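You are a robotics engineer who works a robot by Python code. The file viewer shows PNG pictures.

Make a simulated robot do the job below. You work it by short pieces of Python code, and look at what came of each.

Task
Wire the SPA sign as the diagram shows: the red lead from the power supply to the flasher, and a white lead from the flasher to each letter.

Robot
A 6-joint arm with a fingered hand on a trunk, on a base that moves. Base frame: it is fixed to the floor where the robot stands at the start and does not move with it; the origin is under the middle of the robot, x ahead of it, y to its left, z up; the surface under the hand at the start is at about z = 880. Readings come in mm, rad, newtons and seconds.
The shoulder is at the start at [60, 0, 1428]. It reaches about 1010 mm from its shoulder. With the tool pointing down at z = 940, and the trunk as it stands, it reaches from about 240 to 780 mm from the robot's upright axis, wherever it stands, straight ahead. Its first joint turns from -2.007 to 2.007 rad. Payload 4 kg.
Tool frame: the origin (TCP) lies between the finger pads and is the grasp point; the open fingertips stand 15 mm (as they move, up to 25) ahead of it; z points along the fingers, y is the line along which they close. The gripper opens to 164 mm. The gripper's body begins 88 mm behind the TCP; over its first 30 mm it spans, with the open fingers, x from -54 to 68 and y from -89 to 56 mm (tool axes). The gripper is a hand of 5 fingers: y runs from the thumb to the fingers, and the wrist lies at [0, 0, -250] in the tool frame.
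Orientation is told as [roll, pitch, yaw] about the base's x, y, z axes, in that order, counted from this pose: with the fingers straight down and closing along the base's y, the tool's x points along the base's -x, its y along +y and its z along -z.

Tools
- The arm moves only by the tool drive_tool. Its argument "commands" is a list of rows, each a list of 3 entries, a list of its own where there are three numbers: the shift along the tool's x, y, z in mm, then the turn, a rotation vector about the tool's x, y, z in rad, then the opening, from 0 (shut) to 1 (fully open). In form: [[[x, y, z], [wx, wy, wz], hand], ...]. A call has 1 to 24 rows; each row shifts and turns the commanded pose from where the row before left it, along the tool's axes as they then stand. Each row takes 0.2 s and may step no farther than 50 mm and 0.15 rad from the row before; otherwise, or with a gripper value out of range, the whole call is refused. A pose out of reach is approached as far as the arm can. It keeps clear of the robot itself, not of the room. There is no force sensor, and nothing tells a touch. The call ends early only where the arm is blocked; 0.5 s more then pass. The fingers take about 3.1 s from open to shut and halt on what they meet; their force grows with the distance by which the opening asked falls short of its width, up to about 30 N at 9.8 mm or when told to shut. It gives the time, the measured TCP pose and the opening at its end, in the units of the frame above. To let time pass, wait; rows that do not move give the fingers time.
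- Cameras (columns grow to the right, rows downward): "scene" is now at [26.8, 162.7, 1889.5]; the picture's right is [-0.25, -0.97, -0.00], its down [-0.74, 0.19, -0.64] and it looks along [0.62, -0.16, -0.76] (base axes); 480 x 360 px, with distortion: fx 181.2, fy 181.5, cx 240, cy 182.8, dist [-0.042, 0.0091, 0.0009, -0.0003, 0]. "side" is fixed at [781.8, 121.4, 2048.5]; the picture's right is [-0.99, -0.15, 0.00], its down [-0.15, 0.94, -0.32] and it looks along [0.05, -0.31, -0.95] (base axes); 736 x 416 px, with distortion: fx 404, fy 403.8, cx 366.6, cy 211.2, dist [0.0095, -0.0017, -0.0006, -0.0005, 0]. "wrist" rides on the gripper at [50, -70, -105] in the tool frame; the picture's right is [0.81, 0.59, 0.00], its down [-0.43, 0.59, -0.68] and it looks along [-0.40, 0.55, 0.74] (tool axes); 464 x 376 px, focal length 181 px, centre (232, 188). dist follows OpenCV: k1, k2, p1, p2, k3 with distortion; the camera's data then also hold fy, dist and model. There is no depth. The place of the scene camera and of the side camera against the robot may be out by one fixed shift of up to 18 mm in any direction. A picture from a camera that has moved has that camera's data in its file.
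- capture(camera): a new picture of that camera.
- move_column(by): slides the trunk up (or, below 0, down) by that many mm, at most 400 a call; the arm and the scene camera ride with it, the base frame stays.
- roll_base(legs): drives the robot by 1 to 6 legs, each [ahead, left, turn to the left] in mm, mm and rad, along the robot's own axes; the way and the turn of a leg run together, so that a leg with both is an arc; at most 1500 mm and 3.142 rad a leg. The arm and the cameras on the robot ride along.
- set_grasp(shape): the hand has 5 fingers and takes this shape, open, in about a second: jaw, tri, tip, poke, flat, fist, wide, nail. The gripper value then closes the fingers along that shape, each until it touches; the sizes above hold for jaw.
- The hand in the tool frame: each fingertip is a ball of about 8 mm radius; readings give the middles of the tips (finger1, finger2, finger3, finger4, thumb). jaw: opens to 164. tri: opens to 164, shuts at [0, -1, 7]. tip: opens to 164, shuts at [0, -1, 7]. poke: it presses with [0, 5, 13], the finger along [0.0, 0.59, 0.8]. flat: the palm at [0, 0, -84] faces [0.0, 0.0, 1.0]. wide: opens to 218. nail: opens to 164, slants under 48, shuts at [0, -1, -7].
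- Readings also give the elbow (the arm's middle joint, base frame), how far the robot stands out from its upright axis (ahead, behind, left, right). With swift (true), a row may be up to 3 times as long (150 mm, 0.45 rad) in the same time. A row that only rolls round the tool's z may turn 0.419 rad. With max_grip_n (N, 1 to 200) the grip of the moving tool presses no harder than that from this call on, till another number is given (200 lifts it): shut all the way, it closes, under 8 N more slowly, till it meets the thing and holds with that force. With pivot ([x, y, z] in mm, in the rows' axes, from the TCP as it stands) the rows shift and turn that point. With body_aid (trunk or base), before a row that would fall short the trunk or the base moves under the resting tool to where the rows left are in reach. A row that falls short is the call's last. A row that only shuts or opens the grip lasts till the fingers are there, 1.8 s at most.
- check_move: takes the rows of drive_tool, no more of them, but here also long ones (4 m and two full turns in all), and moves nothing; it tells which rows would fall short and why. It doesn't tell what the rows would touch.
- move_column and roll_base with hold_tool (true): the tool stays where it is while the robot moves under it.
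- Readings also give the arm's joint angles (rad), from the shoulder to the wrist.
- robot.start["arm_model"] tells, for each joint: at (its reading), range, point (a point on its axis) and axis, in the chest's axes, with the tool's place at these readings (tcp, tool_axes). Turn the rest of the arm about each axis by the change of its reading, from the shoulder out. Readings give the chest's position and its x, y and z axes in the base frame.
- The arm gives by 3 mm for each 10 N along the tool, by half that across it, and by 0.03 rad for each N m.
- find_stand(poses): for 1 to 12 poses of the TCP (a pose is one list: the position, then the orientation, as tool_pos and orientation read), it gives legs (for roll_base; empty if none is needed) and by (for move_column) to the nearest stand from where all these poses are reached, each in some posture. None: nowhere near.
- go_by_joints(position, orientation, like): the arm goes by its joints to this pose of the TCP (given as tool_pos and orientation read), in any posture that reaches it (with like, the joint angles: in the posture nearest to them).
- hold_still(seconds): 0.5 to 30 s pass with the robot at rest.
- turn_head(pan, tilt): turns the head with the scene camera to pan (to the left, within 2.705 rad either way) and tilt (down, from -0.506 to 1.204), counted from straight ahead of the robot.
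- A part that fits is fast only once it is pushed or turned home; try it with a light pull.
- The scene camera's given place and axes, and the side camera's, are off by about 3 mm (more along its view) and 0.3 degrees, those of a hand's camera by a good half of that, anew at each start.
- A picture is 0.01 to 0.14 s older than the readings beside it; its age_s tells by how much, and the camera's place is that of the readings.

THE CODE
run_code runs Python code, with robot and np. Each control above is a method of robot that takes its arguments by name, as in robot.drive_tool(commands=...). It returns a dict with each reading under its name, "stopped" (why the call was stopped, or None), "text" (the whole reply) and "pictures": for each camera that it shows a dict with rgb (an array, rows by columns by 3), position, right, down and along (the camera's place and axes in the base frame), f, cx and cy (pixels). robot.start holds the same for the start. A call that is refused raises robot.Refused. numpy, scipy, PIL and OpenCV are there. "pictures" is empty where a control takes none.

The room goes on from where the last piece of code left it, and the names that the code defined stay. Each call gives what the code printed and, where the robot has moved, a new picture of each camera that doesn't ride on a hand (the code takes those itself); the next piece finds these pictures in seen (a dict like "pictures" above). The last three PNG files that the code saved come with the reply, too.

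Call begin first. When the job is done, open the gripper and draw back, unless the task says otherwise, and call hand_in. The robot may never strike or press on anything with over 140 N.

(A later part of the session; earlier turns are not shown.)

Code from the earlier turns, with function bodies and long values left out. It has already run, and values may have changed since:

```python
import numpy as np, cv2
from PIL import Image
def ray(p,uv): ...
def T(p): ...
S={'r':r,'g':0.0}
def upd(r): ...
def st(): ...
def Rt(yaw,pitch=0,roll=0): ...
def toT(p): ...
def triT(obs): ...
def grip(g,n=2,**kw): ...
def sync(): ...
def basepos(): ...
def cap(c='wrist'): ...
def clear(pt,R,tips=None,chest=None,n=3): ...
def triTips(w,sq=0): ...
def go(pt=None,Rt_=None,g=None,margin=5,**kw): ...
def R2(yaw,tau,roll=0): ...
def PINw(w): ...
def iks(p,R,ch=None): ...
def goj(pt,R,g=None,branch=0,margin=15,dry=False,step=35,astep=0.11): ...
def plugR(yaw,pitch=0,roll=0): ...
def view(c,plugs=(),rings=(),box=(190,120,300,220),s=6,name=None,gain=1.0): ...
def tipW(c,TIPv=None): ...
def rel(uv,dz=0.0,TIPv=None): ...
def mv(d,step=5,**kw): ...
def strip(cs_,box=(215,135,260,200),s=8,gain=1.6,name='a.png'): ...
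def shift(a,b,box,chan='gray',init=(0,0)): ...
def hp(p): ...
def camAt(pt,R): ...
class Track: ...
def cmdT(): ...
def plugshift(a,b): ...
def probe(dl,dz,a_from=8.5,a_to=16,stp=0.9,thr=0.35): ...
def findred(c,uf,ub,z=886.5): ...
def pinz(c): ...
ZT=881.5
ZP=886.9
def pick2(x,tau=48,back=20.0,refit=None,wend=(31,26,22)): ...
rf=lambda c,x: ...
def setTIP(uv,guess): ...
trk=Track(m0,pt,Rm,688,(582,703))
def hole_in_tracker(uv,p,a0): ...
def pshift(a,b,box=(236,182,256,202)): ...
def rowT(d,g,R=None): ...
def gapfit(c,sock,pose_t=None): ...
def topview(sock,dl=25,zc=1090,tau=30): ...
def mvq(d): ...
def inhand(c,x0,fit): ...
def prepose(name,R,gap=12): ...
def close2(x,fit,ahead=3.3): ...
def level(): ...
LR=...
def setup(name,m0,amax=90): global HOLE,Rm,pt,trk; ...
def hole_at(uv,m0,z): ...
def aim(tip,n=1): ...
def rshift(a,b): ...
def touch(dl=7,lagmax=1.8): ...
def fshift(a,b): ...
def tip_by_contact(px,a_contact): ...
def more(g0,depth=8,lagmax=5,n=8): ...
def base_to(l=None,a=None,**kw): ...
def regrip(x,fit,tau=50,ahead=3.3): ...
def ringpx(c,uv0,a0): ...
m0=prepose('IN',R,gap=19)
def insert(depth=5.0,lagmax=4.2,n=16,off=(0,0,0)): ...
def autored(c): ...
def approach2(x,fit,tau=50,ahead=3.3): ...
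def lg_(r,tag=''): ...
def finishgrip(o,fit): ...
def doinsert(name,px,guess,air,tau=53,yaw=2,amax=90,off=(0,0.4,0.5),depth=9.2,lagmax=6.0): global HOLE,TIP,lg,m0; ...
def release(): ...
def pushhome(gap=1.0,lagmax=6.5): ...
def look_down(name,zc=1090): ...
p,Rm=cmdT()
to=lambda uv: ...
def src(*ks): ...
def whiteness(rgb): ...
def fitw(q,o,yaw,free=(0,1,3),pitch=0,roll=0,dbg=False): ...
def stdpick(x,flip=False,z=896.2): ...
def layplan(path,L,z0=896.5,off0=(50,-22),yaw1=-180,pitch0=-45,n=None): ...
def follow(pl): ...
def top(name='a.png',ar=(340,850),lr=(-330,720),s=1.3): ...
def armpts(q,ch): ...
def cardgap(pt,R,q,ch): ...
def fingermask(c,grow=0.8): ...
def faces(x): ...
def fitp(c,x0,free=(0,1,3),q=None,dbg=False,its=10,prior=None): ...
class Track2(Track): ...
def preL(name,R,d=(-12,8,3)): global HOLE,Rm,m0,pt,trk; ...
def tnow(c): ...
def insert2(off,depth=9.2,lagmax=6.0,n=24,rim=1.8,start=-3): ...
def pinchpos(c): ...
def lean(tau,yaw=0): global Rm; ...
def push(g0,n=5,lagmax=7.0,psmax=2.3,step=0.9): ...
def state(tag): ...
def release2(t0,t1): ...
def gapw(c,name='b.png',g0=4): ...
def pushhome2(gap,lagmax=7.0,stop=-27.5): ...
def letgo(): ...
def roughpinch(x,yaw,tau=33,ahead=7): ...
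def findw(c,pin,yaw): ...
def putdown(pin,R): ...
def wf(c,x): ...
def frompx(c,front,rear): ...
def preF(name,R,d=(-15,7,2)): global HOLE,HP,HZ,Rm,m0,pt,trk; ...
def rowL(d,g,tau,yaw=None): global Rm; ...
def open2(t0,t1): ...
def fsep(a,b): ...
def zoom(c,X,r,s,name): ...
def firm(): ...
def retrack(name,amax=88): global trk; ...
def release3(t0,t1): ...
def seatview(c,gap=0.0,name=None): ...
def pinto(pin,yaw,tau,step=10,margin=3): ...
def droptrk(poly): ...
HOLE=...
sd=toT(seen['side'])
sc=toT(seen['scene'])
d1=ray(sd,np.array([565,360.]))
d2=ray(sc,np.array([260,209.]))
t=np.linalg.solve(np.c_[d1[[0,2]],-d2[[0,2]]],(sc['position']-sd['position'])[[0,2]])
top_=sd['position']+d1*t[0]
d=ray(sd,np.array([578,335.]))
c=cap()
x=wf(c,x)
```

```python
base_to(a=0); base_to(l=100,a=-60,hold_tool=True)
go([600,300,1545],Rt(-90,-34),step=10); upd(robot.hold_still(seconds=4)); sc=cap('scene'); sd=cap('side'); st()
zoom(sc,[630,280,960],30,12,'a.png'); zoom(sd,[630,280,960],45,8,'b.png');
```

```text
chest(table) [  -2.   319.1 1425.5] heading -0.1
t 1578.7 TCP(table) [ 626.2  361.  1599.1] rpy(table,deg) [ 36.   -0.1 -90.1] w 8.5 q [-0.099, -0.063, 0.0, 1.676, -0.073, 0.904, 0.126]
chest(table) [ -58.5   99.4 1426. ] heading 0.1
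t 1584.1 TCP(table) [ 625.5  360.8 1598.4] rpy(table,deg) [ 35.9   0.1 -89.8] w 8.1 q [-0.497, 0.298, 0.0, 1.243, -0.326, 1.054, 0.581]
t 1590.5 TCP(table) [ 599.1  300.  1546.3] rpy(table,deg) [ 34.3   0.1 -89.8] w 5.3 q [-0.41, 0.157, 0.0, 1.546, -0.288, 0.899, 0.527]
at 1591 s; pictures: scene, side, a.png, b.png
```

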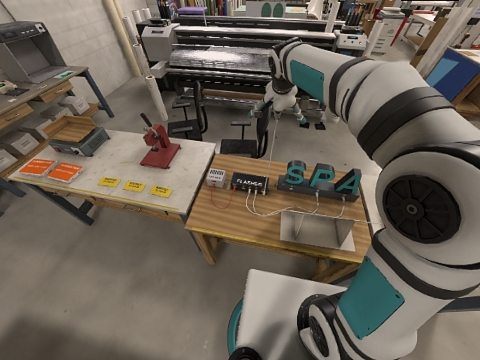

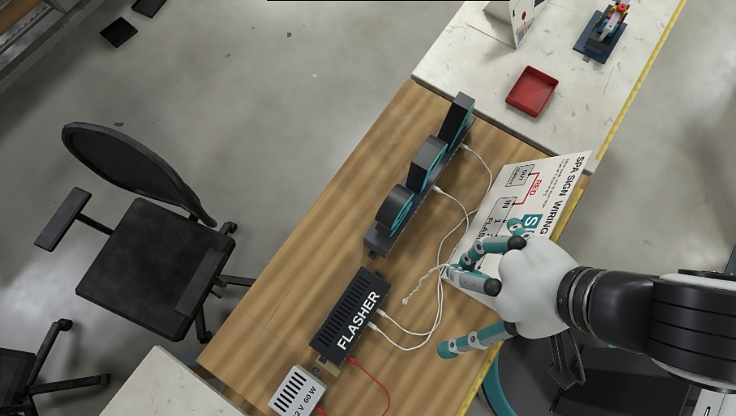

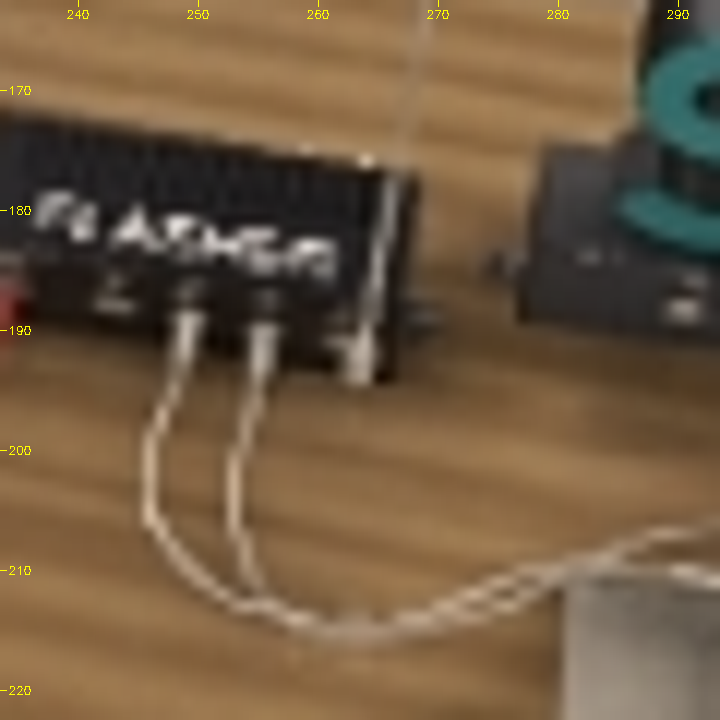

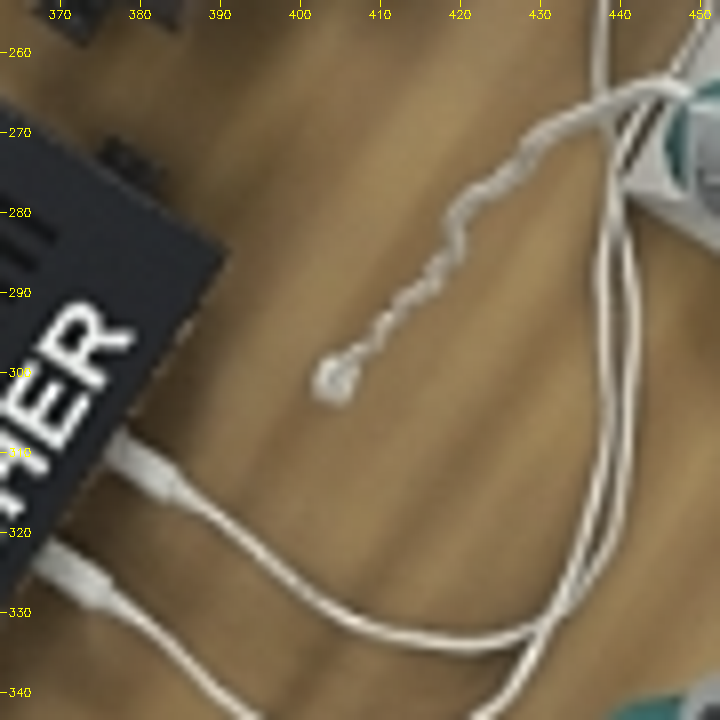

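```python
X,res=triT([(sd,(404.3,301)),(sc,(263.4,192.5))]); print(X,res); offs=X-T(S['cp']); print(offs)
tgt=np.array([652,268]); p0=np.array([tgt[0]-offs[0]+2,tgt[1]-offs[1]-5,ZT+22-offs[2]]); print(p0)
wp=[(p0+[0,0,15],-32),(p0+[-28,8,-12],-30),(p0+[-135,28,-120],-19),([440,375,p0[2]-245],-9),([440,470,p0[2]-375],0)]
plan2=[(np.array(p_,float),Rt(-90,pt_)) for p_,pt_ in wp]
for p_,R_ in plan2: print(np.round(p_),iks(p_,R_)[0],clear(p_,R_,n=1))
assert 930<X[2]<1000
go(p0+[0,0,25],plan2[0][1],step=8); upd(robot.hold_still(seconds=2)); follow(plan2); st(); top(ar=(300,800),lr=(100,720),s=1.8); print(S['r']['fingertips'])
```

```text
[637.9 288.6 958.3] [[0.1, -0.1], [-0.1, -0.0]]
[  38.1559156   -11.22408271 -587.18      ]
[ 615.8440844   274.22408271 1490.68      ]
[ 616.  274. 1506.] (0.52, array([-0.344,  0.203,  0.   ,  1.576, -0.241,  0.844,  0.459])) [(359.3, 'card', 'f4tip')]
[ 588.  282. 1479.] (0.48, array([-0.373,  0.166,  0.   ,  1.679, -0.252,  0.819,  0.503])) [(324.4, 'card', 'f4tip')]
[ 481.  302. 1371.] (0.42, array([-0.467,  0.105,  0.   ,  1.98 , -0.212,  0.768,  0.601])) [(201.4, 'card', 'f4tip')]
[ 440.  375. 1246.] (0.61, array([-0.6  ,  0.369,  0.   ,  1.953, -0.138,  0.692,  0.703])) [(134.6, 'card', 'f4tip')]
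[ 440.  470. 1116.] (0.7, array([-0.698,  0.795,  0.   ,  1.628,  0.001,  0.717,  0.699])) [(198.2, 'card', 'f4tip')]
t 1601.9 TCP(table) [ 438.7  470.3 1114.2] rpy(table,deg) [  0.1  -0.2 -90.1] w 4.8 q [-0.7, 0.796, 0.0, 1.627, -0.002, 0.717, 0.705]
[[94.9, -30.9, 3.4], [7.8, 8.4, 6.2], [-3.3, 1.5, 3.6], [-95.3, -29.8, 3.4], [-0.3, -9.7, 5.5]]
at 1602 s; pictures: scene, side, a.png
```

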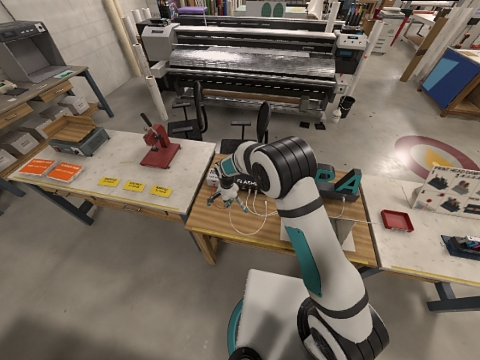

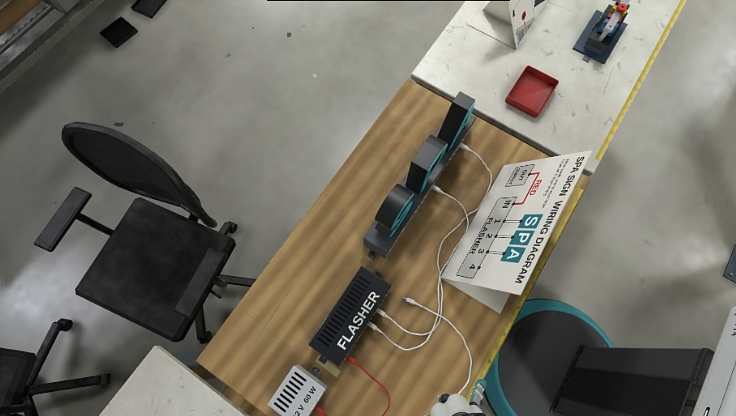

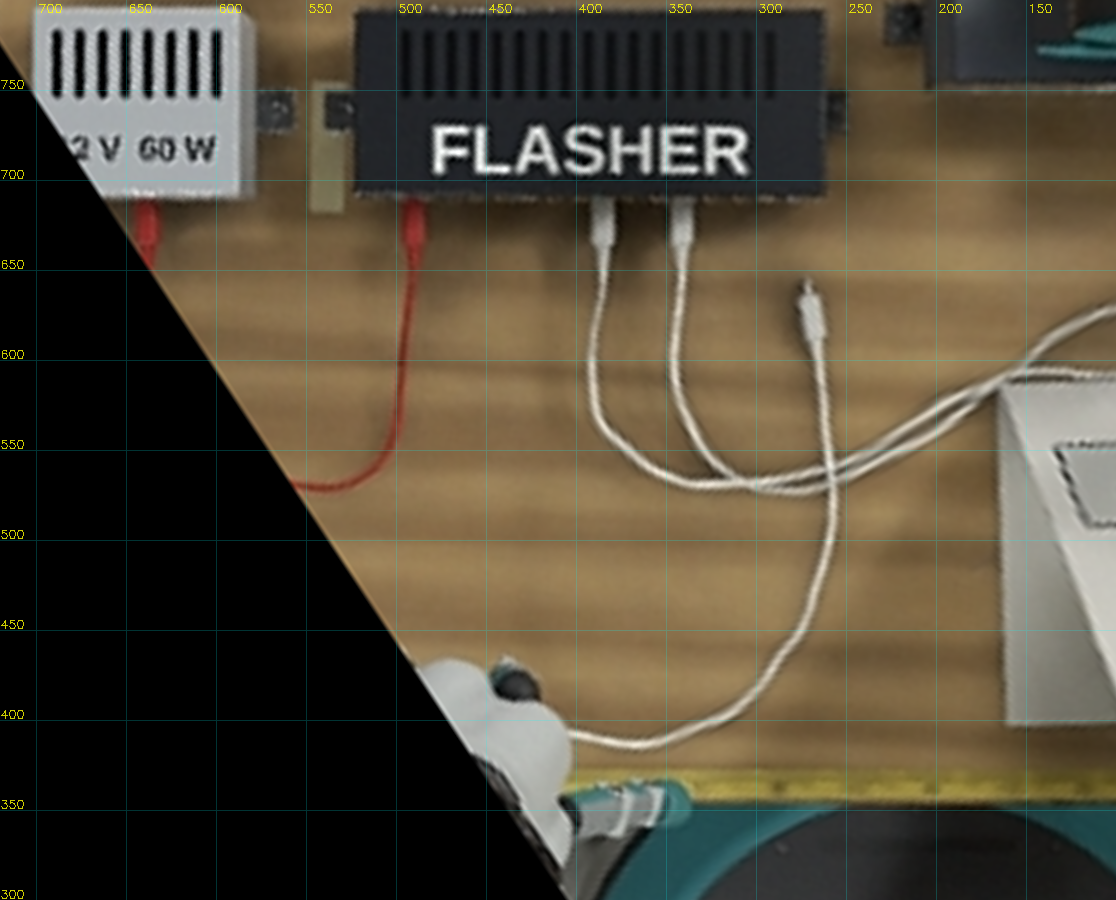

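```python
follow([(np.array(p_,float),Rt(-90)) for p_ in ([450,540,1010],[455,580,945],[456,590,915])]); st(); k0=cap(); strip([k0],box=(130,100,330,260),s=5,gain=1.1); zoom(cap('scene'),[480,450,885],65,7,'b.png');
```

```text
t 1605.4 TCP(table) [455.3 590.7 916.3] rpy(table,deg) [  0.2   0.2 -90.1] w 5.7 q [-0.82, 1.461, 0.0, 0.895, 0.0, 0.778, 0.824]
at 1605 s; pictures: scene, side, a.png, b.png
```

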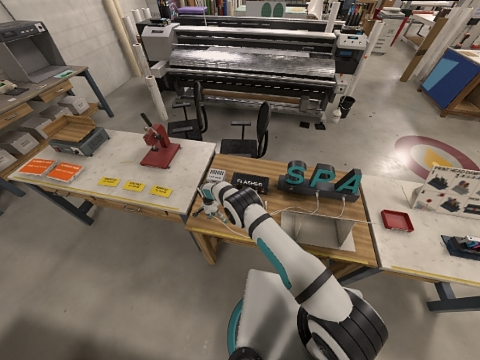

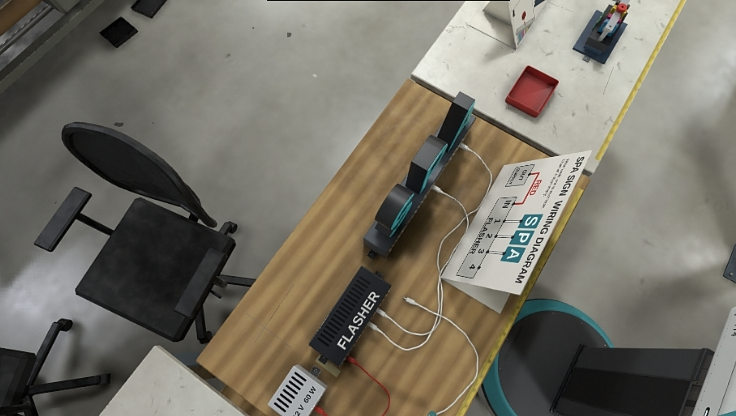

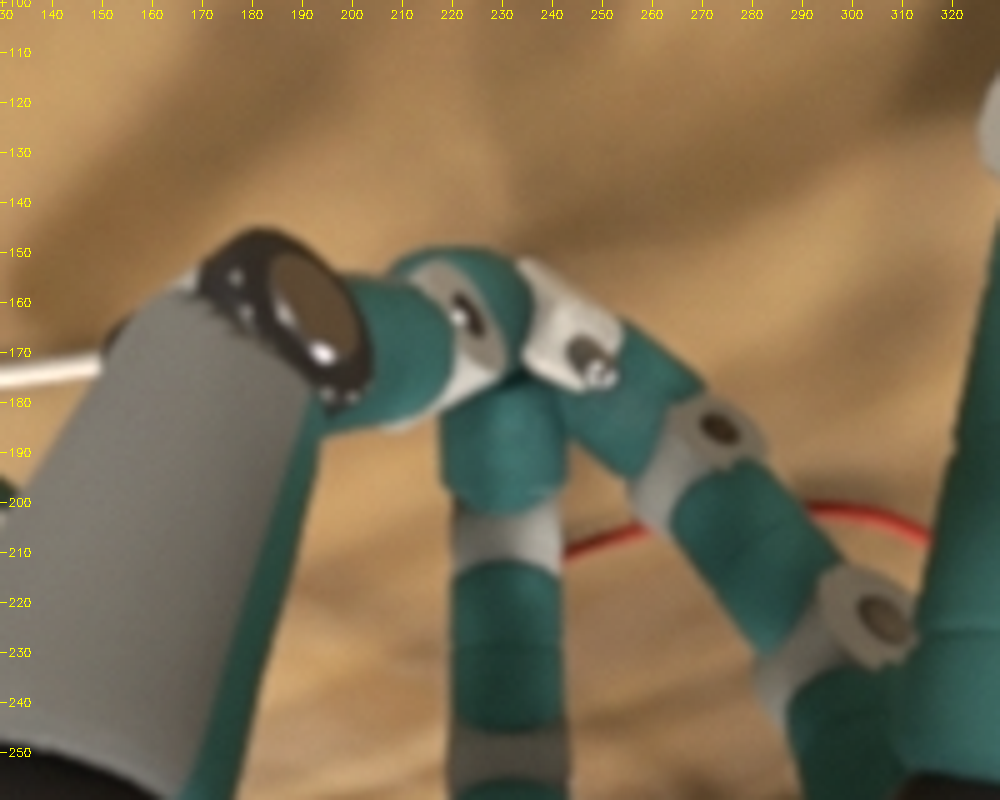

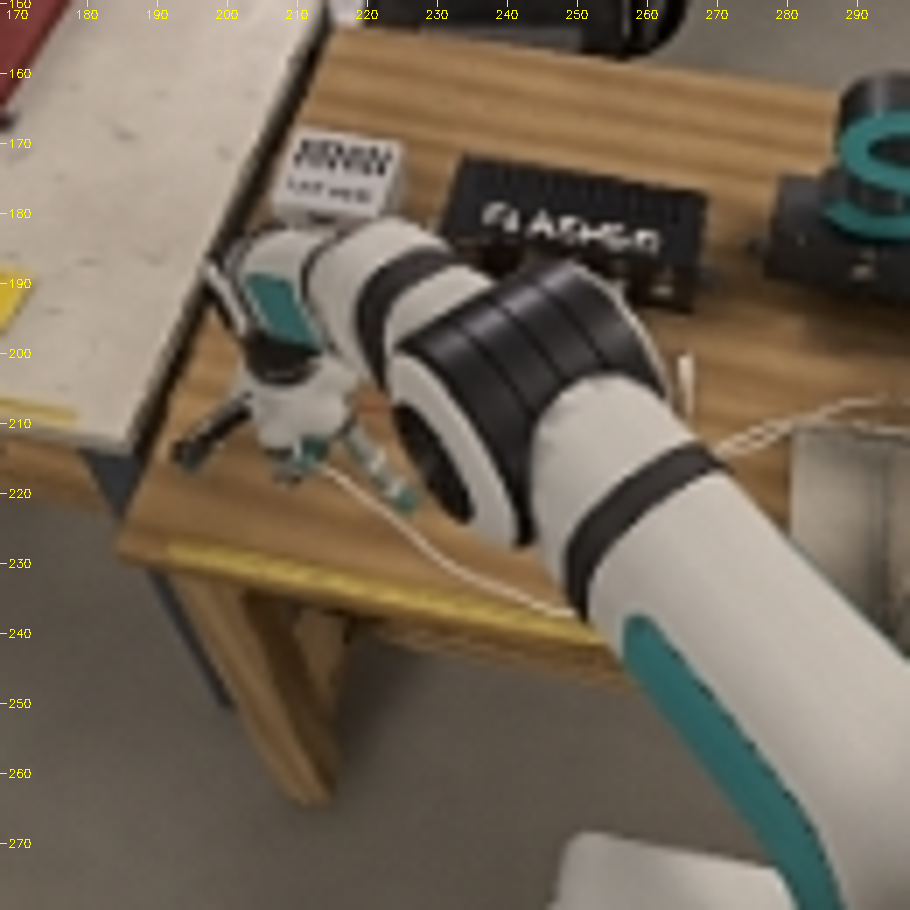

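```python
mv([0,5,-4],step=3); grip(18/164,2); grip(32/164,2); upd(robot.hold_still(seconds=2)); k2=cap(); mv([0,0,20],step=10); upd(robot.hold_still(seconds=1)); k3=cap()
strip([k2,k3],box=(190,110,290,230),s=4,gain=1.1,name='b.png'); f=np.array(S['r']['fingertips']); print(f.tolist()); assert f[1,0]-f[2,0]>26
mv([0,0,60],step=20); go([520,450,1150],Rt(-130)); go([560,330,1150],Rt(-180)); base_to(l=450,a=20,hold_tool=True)
R=R2(8,43); pin=np.array([613,273,889.5]); print(iks(pin-R@PINw(32),R)[0],clear(pin-R@PINw(32),R,triTips(32)))
goj(pin+[0,20,220]-R@PINw(38),R,38/164); go(pin+[0,0,18]-R@PINw(38),R,step=20); grip(38/164,2); c=cap()
x=fitw(toT(c),[633,277,ZP],10)[0]; print(x.round(1)); x=wf(c,x); print(x.round(1)); view(c,[(x[:3],plugR(*x[3:]))],box=(170,100,320,250),s=6,gain=1.2,name='a.png');
```

```text
[[111.2, -35.8, -8.3], [13.9, 19.4, 6.3], [-13.8, 18.9, 5.6], [-112.7, -37.1, -9.8], [0.6, -23.8, 6.4]]
chest(table) [  17.9  439.8 1424.7] heading -0.0
t 1625.2 TCP(table) [ 557.9  320.  1150.6] rpy(table,deg) [  -0.2   -0.1 -180. ] w 32.8 q [0.248, 0.569, 0.0, 1.934, 0.005, 0.641, 1.318]
(0.38, array([0.465, 1.277, 0.   , 1.78 , 2.478, 0.683, 0.078])) [(0.4, 'table', 'f2tip'), (28.6, 'card', 'wrist'), (33.4, 'flasher', 'Ttip')]
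joint path 16 rows; least gap (89.7, 'letters', 'f1tip') q [0.42 0.65 0.   2.15 2.27 0.5  0.38]
[632.6 278.2 886.9   7.3   0.    0. ]
[632.2 278.1 886.9   6.4   0.    0. ]
at 1633 s; pictures: scene, side, b.png, a.png
```

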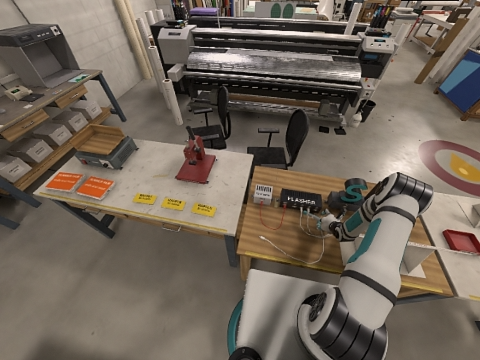

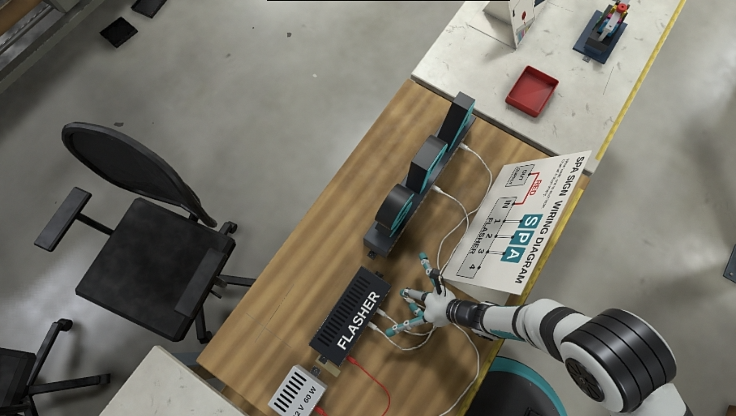

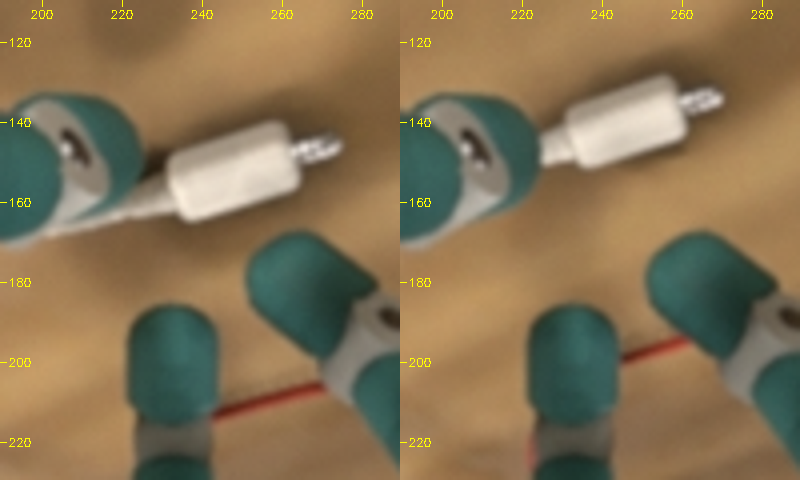

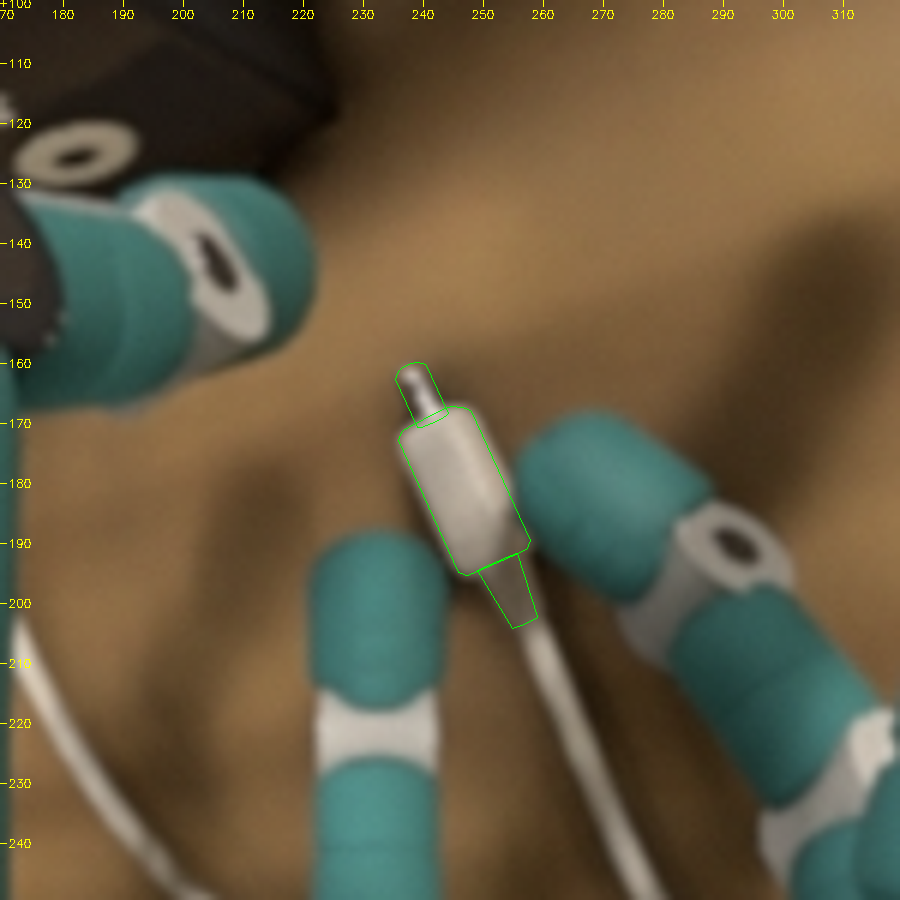

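```python
k_tab,o=approach2(x,wf,tau=43,ahead=3.1); print(np.round(o['x'],1),k_tab['tips'].tolist())
view(k_tab,[(o['x'][:3],plugR(*o['x'][3:]))],box=(205,135,275,205),s=10,gain=1.2,name='a.png');
ah=(o['pinch']-o['rear'])@(o['front']-o['rear'])/25
if 2.4<ah<4.4:
    ls,oo,air=finishgrip(o,wf); print(air['tips'].tolist(), rshift(ls[3],air),shift(ls[3],air,(233,151,244,166)))
```

```text
corr [ 1.  -0.1  0. ]
corr [-0.  -0.7  0. ]
tip [-0.7 -7.4 30.2] rear [-0.1 18.1  6.3] pinch ahead of rear 4.0 tip px [226.7 150.4]
[634.7 279.4 886.9   7.7   0.    0. ] [[102.5, -32.9, -0.7], [13.1, 11.9, 5.1], [-11.7, 11.7, 5.9], [-97.8, -32.6, 0.4], [-0.7, -13.6, 4.0]]
  16 t 1651.8 w 16.5 sep 22.1 pinch y 13.2 z 7.4 T -16.2 f1 112
  13 t 1654.7 w 12.6 sep 24.3 pinch y 13.8 z 7.9 T -14.8 f1 112
  end t 1656.8 w 12.8 sep 22.1 pinch y 11.6 z 6.6 T -14.8 f1 112
[614.4 276.1 893.2] [111.6, -35.5, -10.8]
[614.3 277.  891.1] [111.6, -35.5, -10.8]
[615.4 276.6 889.3] [111.6, -35.5, -10.8]
[616.2 276.4 888.8] [111.6, -35.5, -10.8]
tip [  0.4 -10.3  30.2] rear [ 0.3 15.2  6.2] pinch ahead of rear 3.9 tip px [225.6 147.3]
[[111.6, -35.5, -10.8], [10.6, 12.5, 7.2], [-10.6, 11.9, 7.2], [-113.1, -37.4, -11.1], [0.3, -14.8, 6.8]] [0.2 0. ] [ 0.47 -0.  ]
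at 1661 s; pictures: scene, side, a.png, b.png
```

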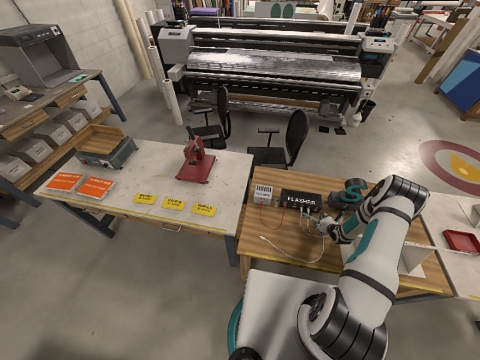

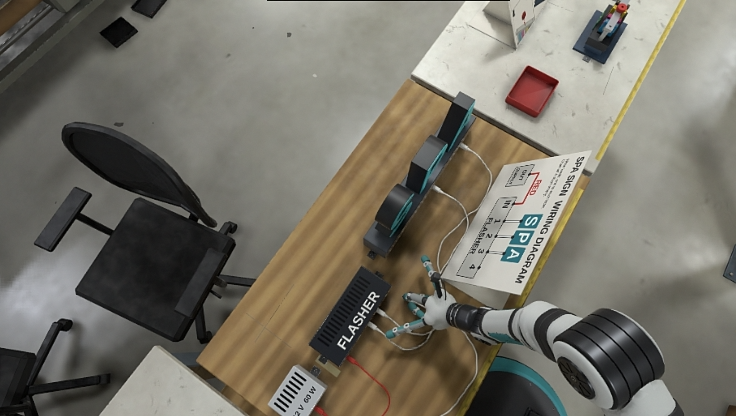

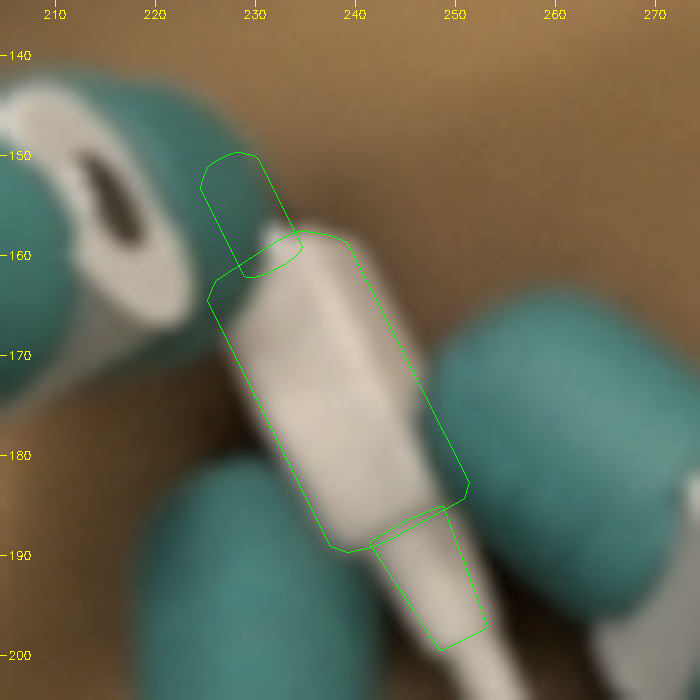

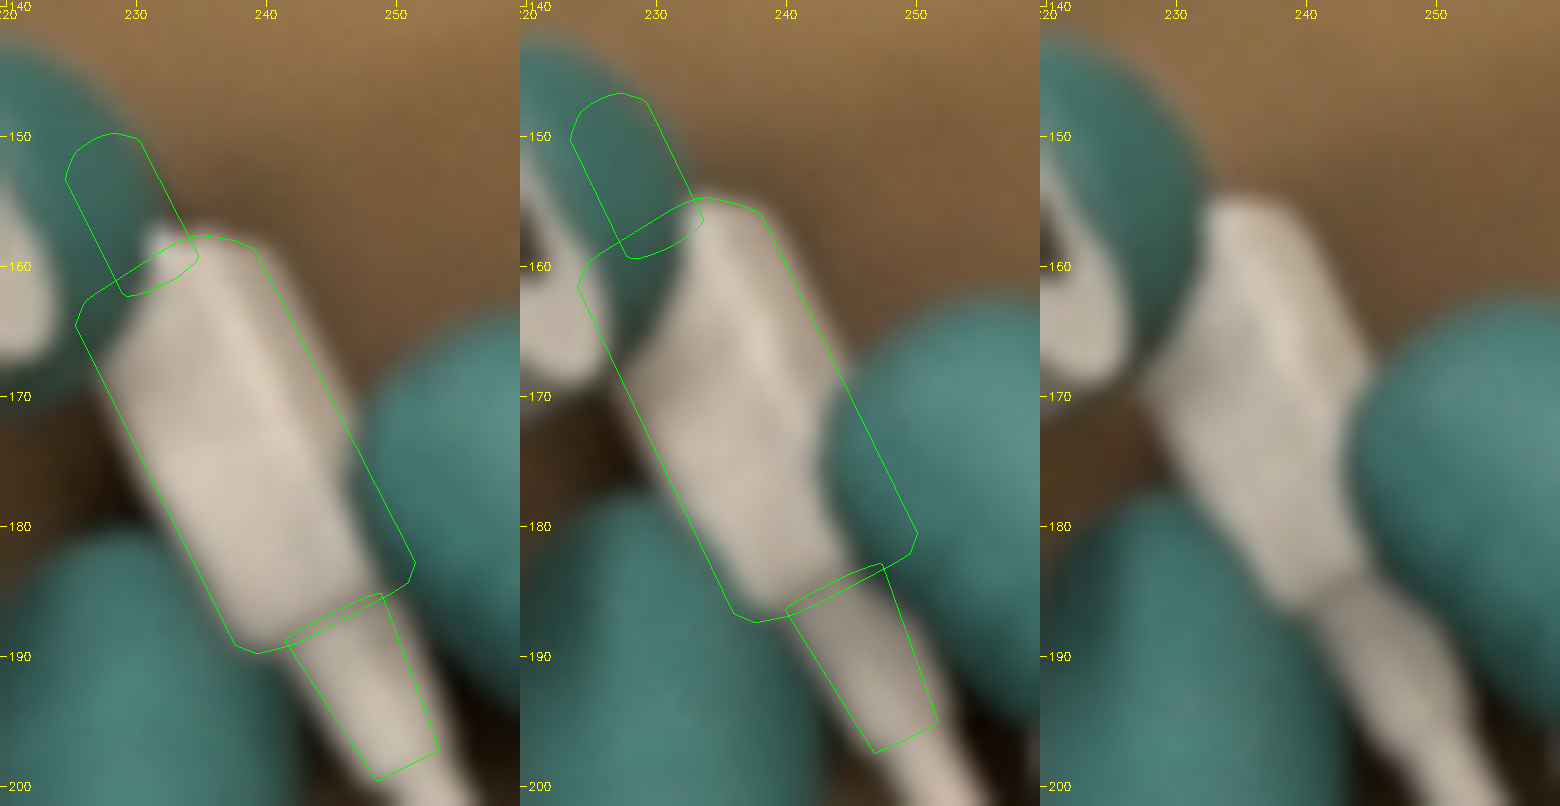

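```python
TIP=setTIP((226.0,147.1),np.array([0.6,-10.4,30.2])); print(TIP); R=R2(0.5,44.5)
go(np.array([645,276,945])-R2(5,44)@TIP,R2(5,44),step=10); go(np.array([660,258,978])-R@TIP,R,step=12)
base_to(l=400,a=55,hold_tool=True)
go(np.array([700,228,980])-R@TIP,R,step=12); go(np.array([726,228,980])-R@TIP,R,step=12); c=cap(); print(rshift(air,c),c['tips'][0])
base_to(l=290,a=55); go(np.array([727,70,975])-R@TIP,R,step=8); go(np.array([729,122,965])-R@TIP,R,step=10); upd(robot.hold_still(seconds=0.5)); c=cap(); print(rshift(air,c),shift(air,c,(233,151,244,166)),c['tips'][0],tipW(c)); st()
top('c.png'); preL('S',R,d=(-11,8,4))
```

```text
[  0.76862051 -10.237172    30.18976884]
chest(table) [  52.6  401.1 1426.1] heading -0.0
t 1666.4 TCP(table) [630.1 258.5 991.6] rpy(table,deg) [-44.5  -0.2  90.6] w 12.0 q [0.4, 1.035, 0.0, 2.082, 2.717, 0.759, 0.016]
[-1.33 -0.7 ] [111.6 -35.5 -10.8]
chest(table) [  55.6  288.5 1424.5] heading -0.1
t 1670.7 TCP(table) [699.5 115.5 994.2] rpy(table,deg) [-44.6   0.3  90.4] w 12.8 q [0.4, 1.068, 0.0, 1.876, 2.634, 0.604, 0.126]
[-0.69 -0.35] [-0.46 -0.61] [111.6 -35.5 -10.8] [729.  122.2 965.6]
t 1674.6 TCP(table) [700.7 123.  979.6] rpy(table,deg) [-44.5  -0.1  90.4] w 12.5 q [0.386, 1.105, 0.0, 1.855, 2.648, 0.613, 0.126]
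card gap [15.9 20.8 26.3]
ring px [228.1 129.6] [9.2 3.4] HOLE at z [745.  122.5 916.6] on plane [743.3 121.4 920.4] n 3816 5132 plug shift [-1.27 -0.49] [[111.6, -35.5, -10.8], [10.0, 9.6, 6.0], [-11.1, 9.9, 6.6], [-113.1, -37.4, -11.1], [0.3, -14.8, 6.8]]
at 1678 s; pictures: scene, side, c.png, a.png, b.png
```

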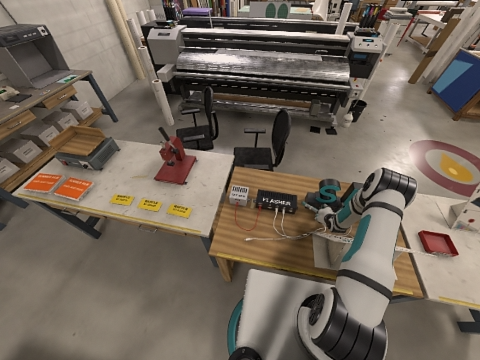

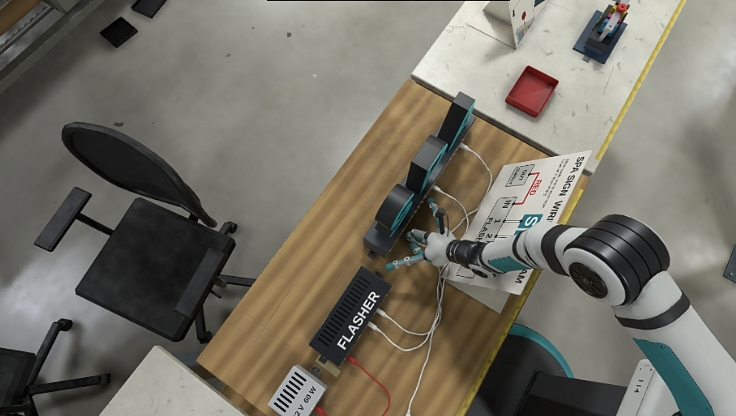

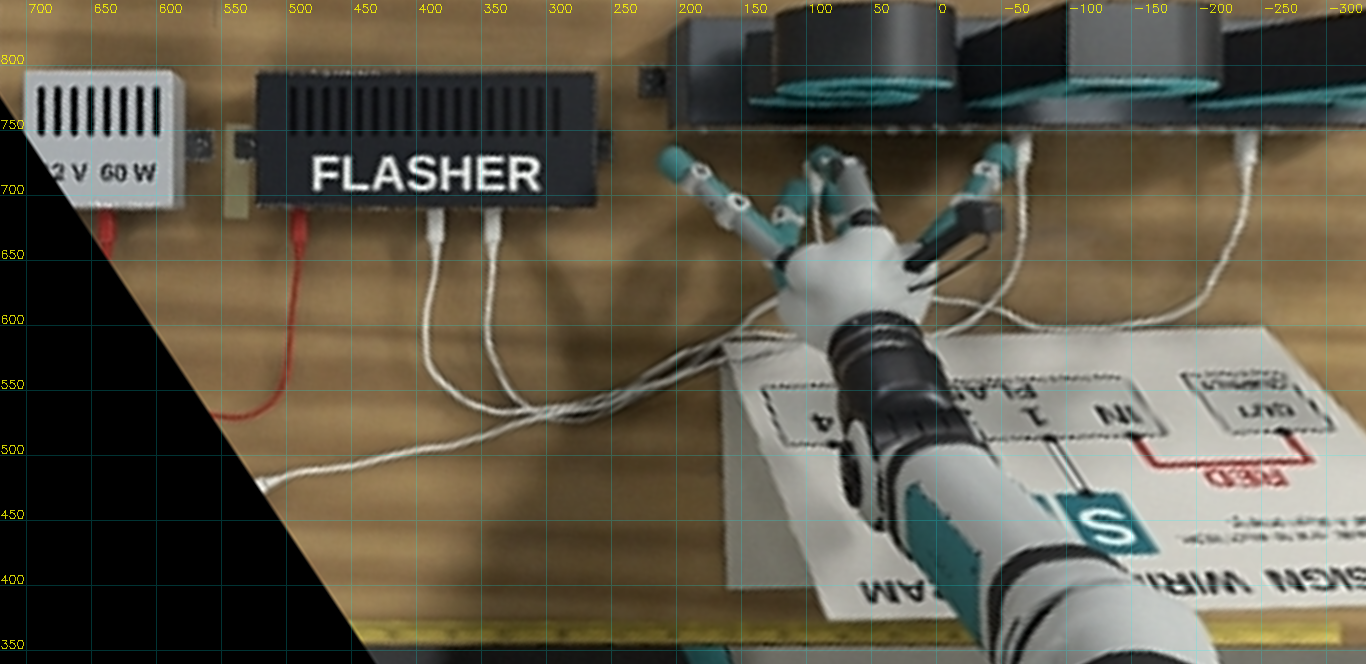

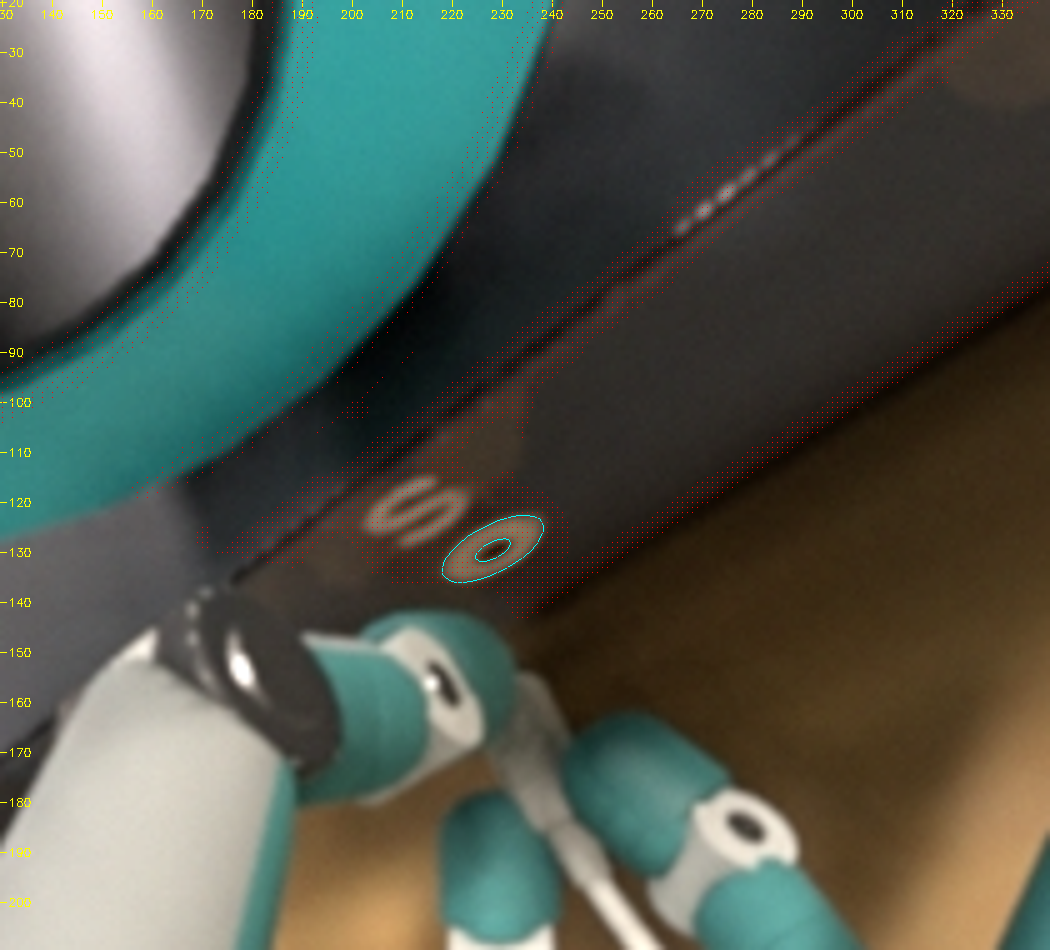

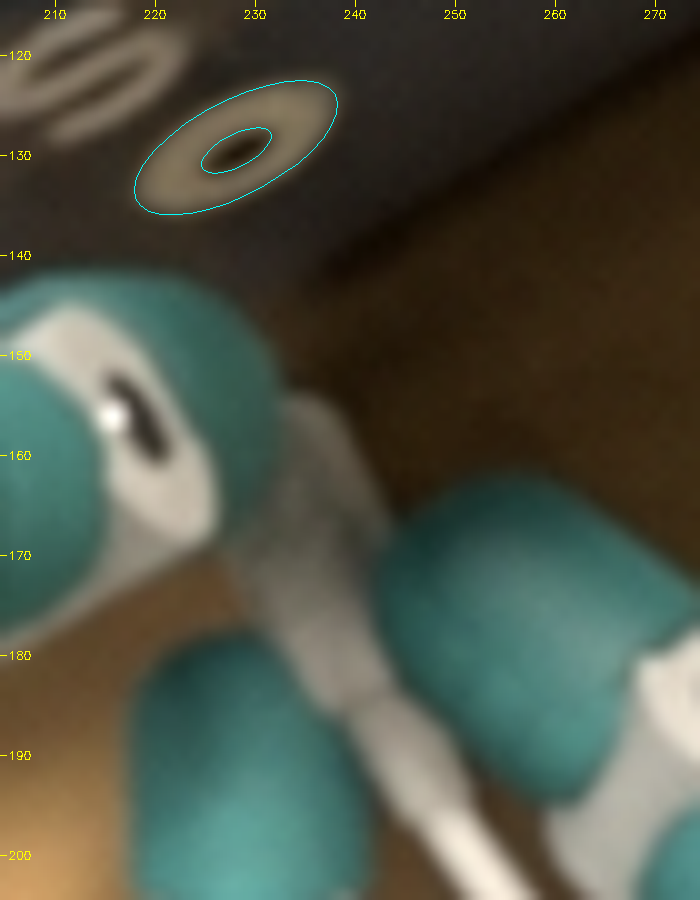

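```python
trk=Track2(m0,trk.pt,Rm,744.8,LR['S'],12,761.5)
TIP=setTIP((225.4,146.5),np.array([0.5,-11.0,30.0])); print(TIP)
lg=insert2((0,0,-0.2),lagmax=5.0,depth=7.0)
strip([lg[0],lg[len(lg)//2]]+lg[-2:],box=(210,128,258,195),s=8,gain=1.6); print([ (tipW(c_)-HOLE).round(1).tolist() for c_ in lg[-3:]])
```

```text
[  0.73857349 -11.02172359  30.09729418]
start [-2.91  0.05  0.41]
[-1.69  0.2   0.25] lag -0.2 [-0.06 -0.28] 111.6 [-14.8   6.8]
[-0.79  0.12  0.46] lag -0.1 [-0.11 -0.54] 111.6 [-14.8   6.8]
[ 0.37  0.34 -0.88] lag -0.3 [-0.23 -0.55] 111.6 [-14.8   6.8]
[ 0.91 -0.02 -0.7 ] lag 0.2 [-0.2  -0.48] 111.6 [-14.8   6.8]
[ 1.14 -0.4  -0.53] lag 0.9 [-0.22 -0.19] 111.6 [-14.8   6.8]
[ 1.88  0.13 -0.44] lag 1.2 [ 0.09 -0.02] 111.6 [-14.8   6.8]
[ 2.53  0.22 -0.64] lag 1.5 [0.04 0.07] 111.6 [-14.8   6.8]
[ 2.58  0.01 -0.6 ] lag 2.5 [0.23 0.31] 111.6 [-14.8   6.8]
[ 3.45 -0.27 -1.  ] lag 2.6 [0.16 0.36] 111.6 [-14.8   6.8]
[ 3.89 -0.33 -0.56] lag 3.2 [0.45 0.7 ] 111.6 [-14.8   6.8]
[ 4.5   0.46 -0.66] lag 3.6 [0.48 0.43] 111.6 [-14.8   6.8]
[ 4.72  0.17 -1.18] lag 4.3 [0.53 0.68] 113.4 [-14.8   6.8]
[ 5.2   0.24 -1.09] lag 4.9 [0.57 1.18] 113.3 [-14.8   6.8]
[ 5.86  0.85 -0.96] lag 5.2 [0.62 1.24] 113.3 [-14.8   6.8]
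[[4.8, -0.5, -2.5], [4.7, 0.4, -2.7], [5.6, 1.0, -2.1]]
at 1687 s; pictures: scene, side, a.png
```

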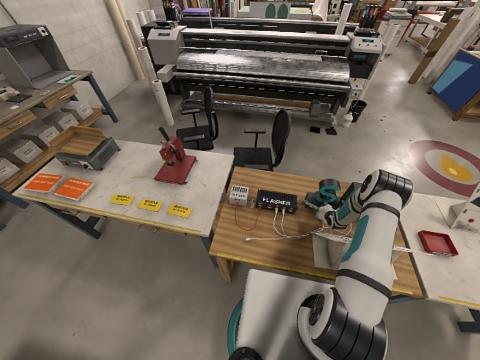

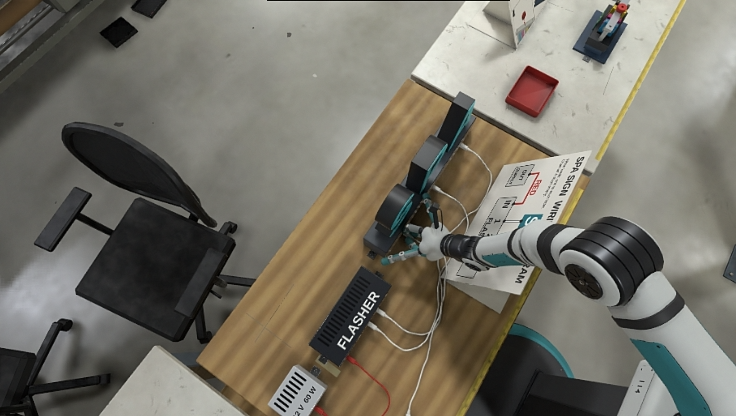

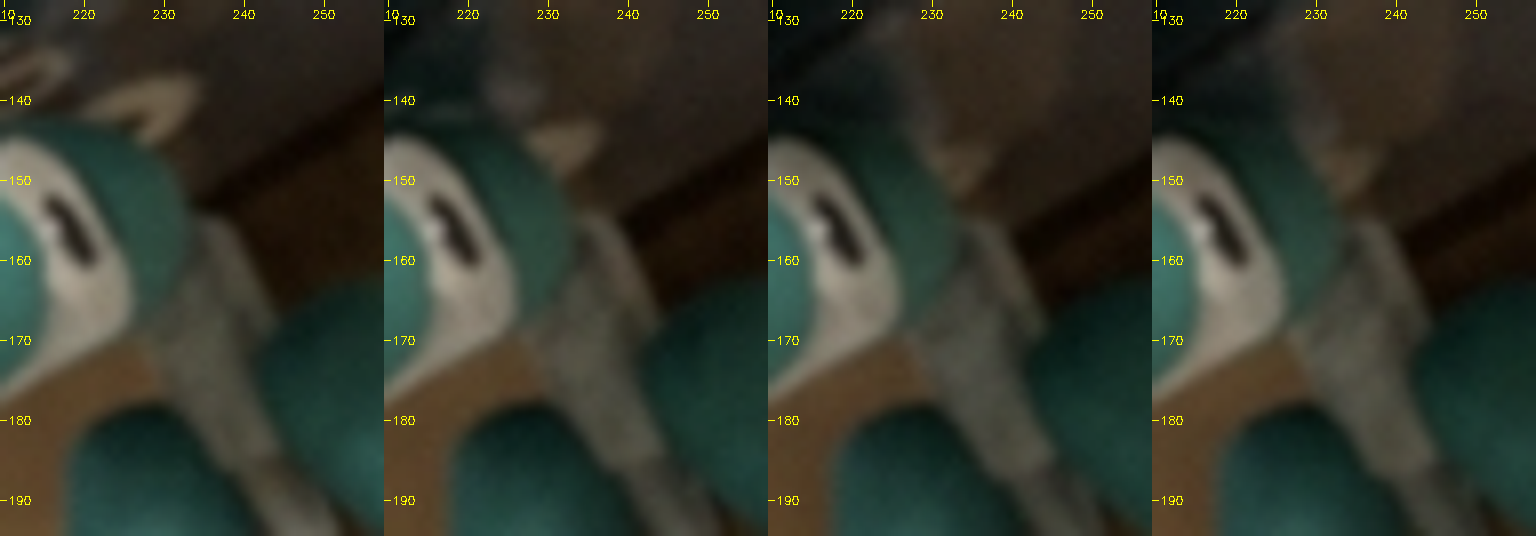

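```python
L3=push(lg[0],n=4,lagmax=6.8)
rl=release3(44.5,45.5); strip(rl,box=(210,128,262,200),s=7,gain=1.8,name='c.png')
if len(rl)==4: Image.fromarray(np.hstack([seatview(c_) for c_ in rl[2:]])).save('a.png')
```

```text
[-26.12   1.98  -0.4 ] [ 5.7 -1.5  0.6] [0.88 1.27] [ 0.63 -0.14] 113.3 [-14.2   7.1]
[-26.06   2.01  -0.23] [ 6.5 -1.5  0.4] [0.98 1.41] [ 0.66 -0.  ] 113.3 [-14.2   7.1]
[-25.62   2.24  -0.53] [ 7.  -1.8  0.7] [1.22 1.57] [0.71 0.12] 112.0 [-14.2   5.8]
unload pinch [-25.3   2.5   0.2] lag [ 2.8 -1.8  1.1] sep 21.3 y 10.3 T -13.6 f1 112
1N pinch [-24.6   2.9  -0.5] lag [ 1.3 -2.3  0.2] sep 23.2 y 12.0 T -13.4 f1 109
px wider 0.6
open pinch [-38.9   1.5   4.6] lag [ 0.9 -0.9 -1.2] sep 28.5 y 19.0 T -24.0 f1 111
at 1698 s; pictures: scene, side, c.png, a.png
```

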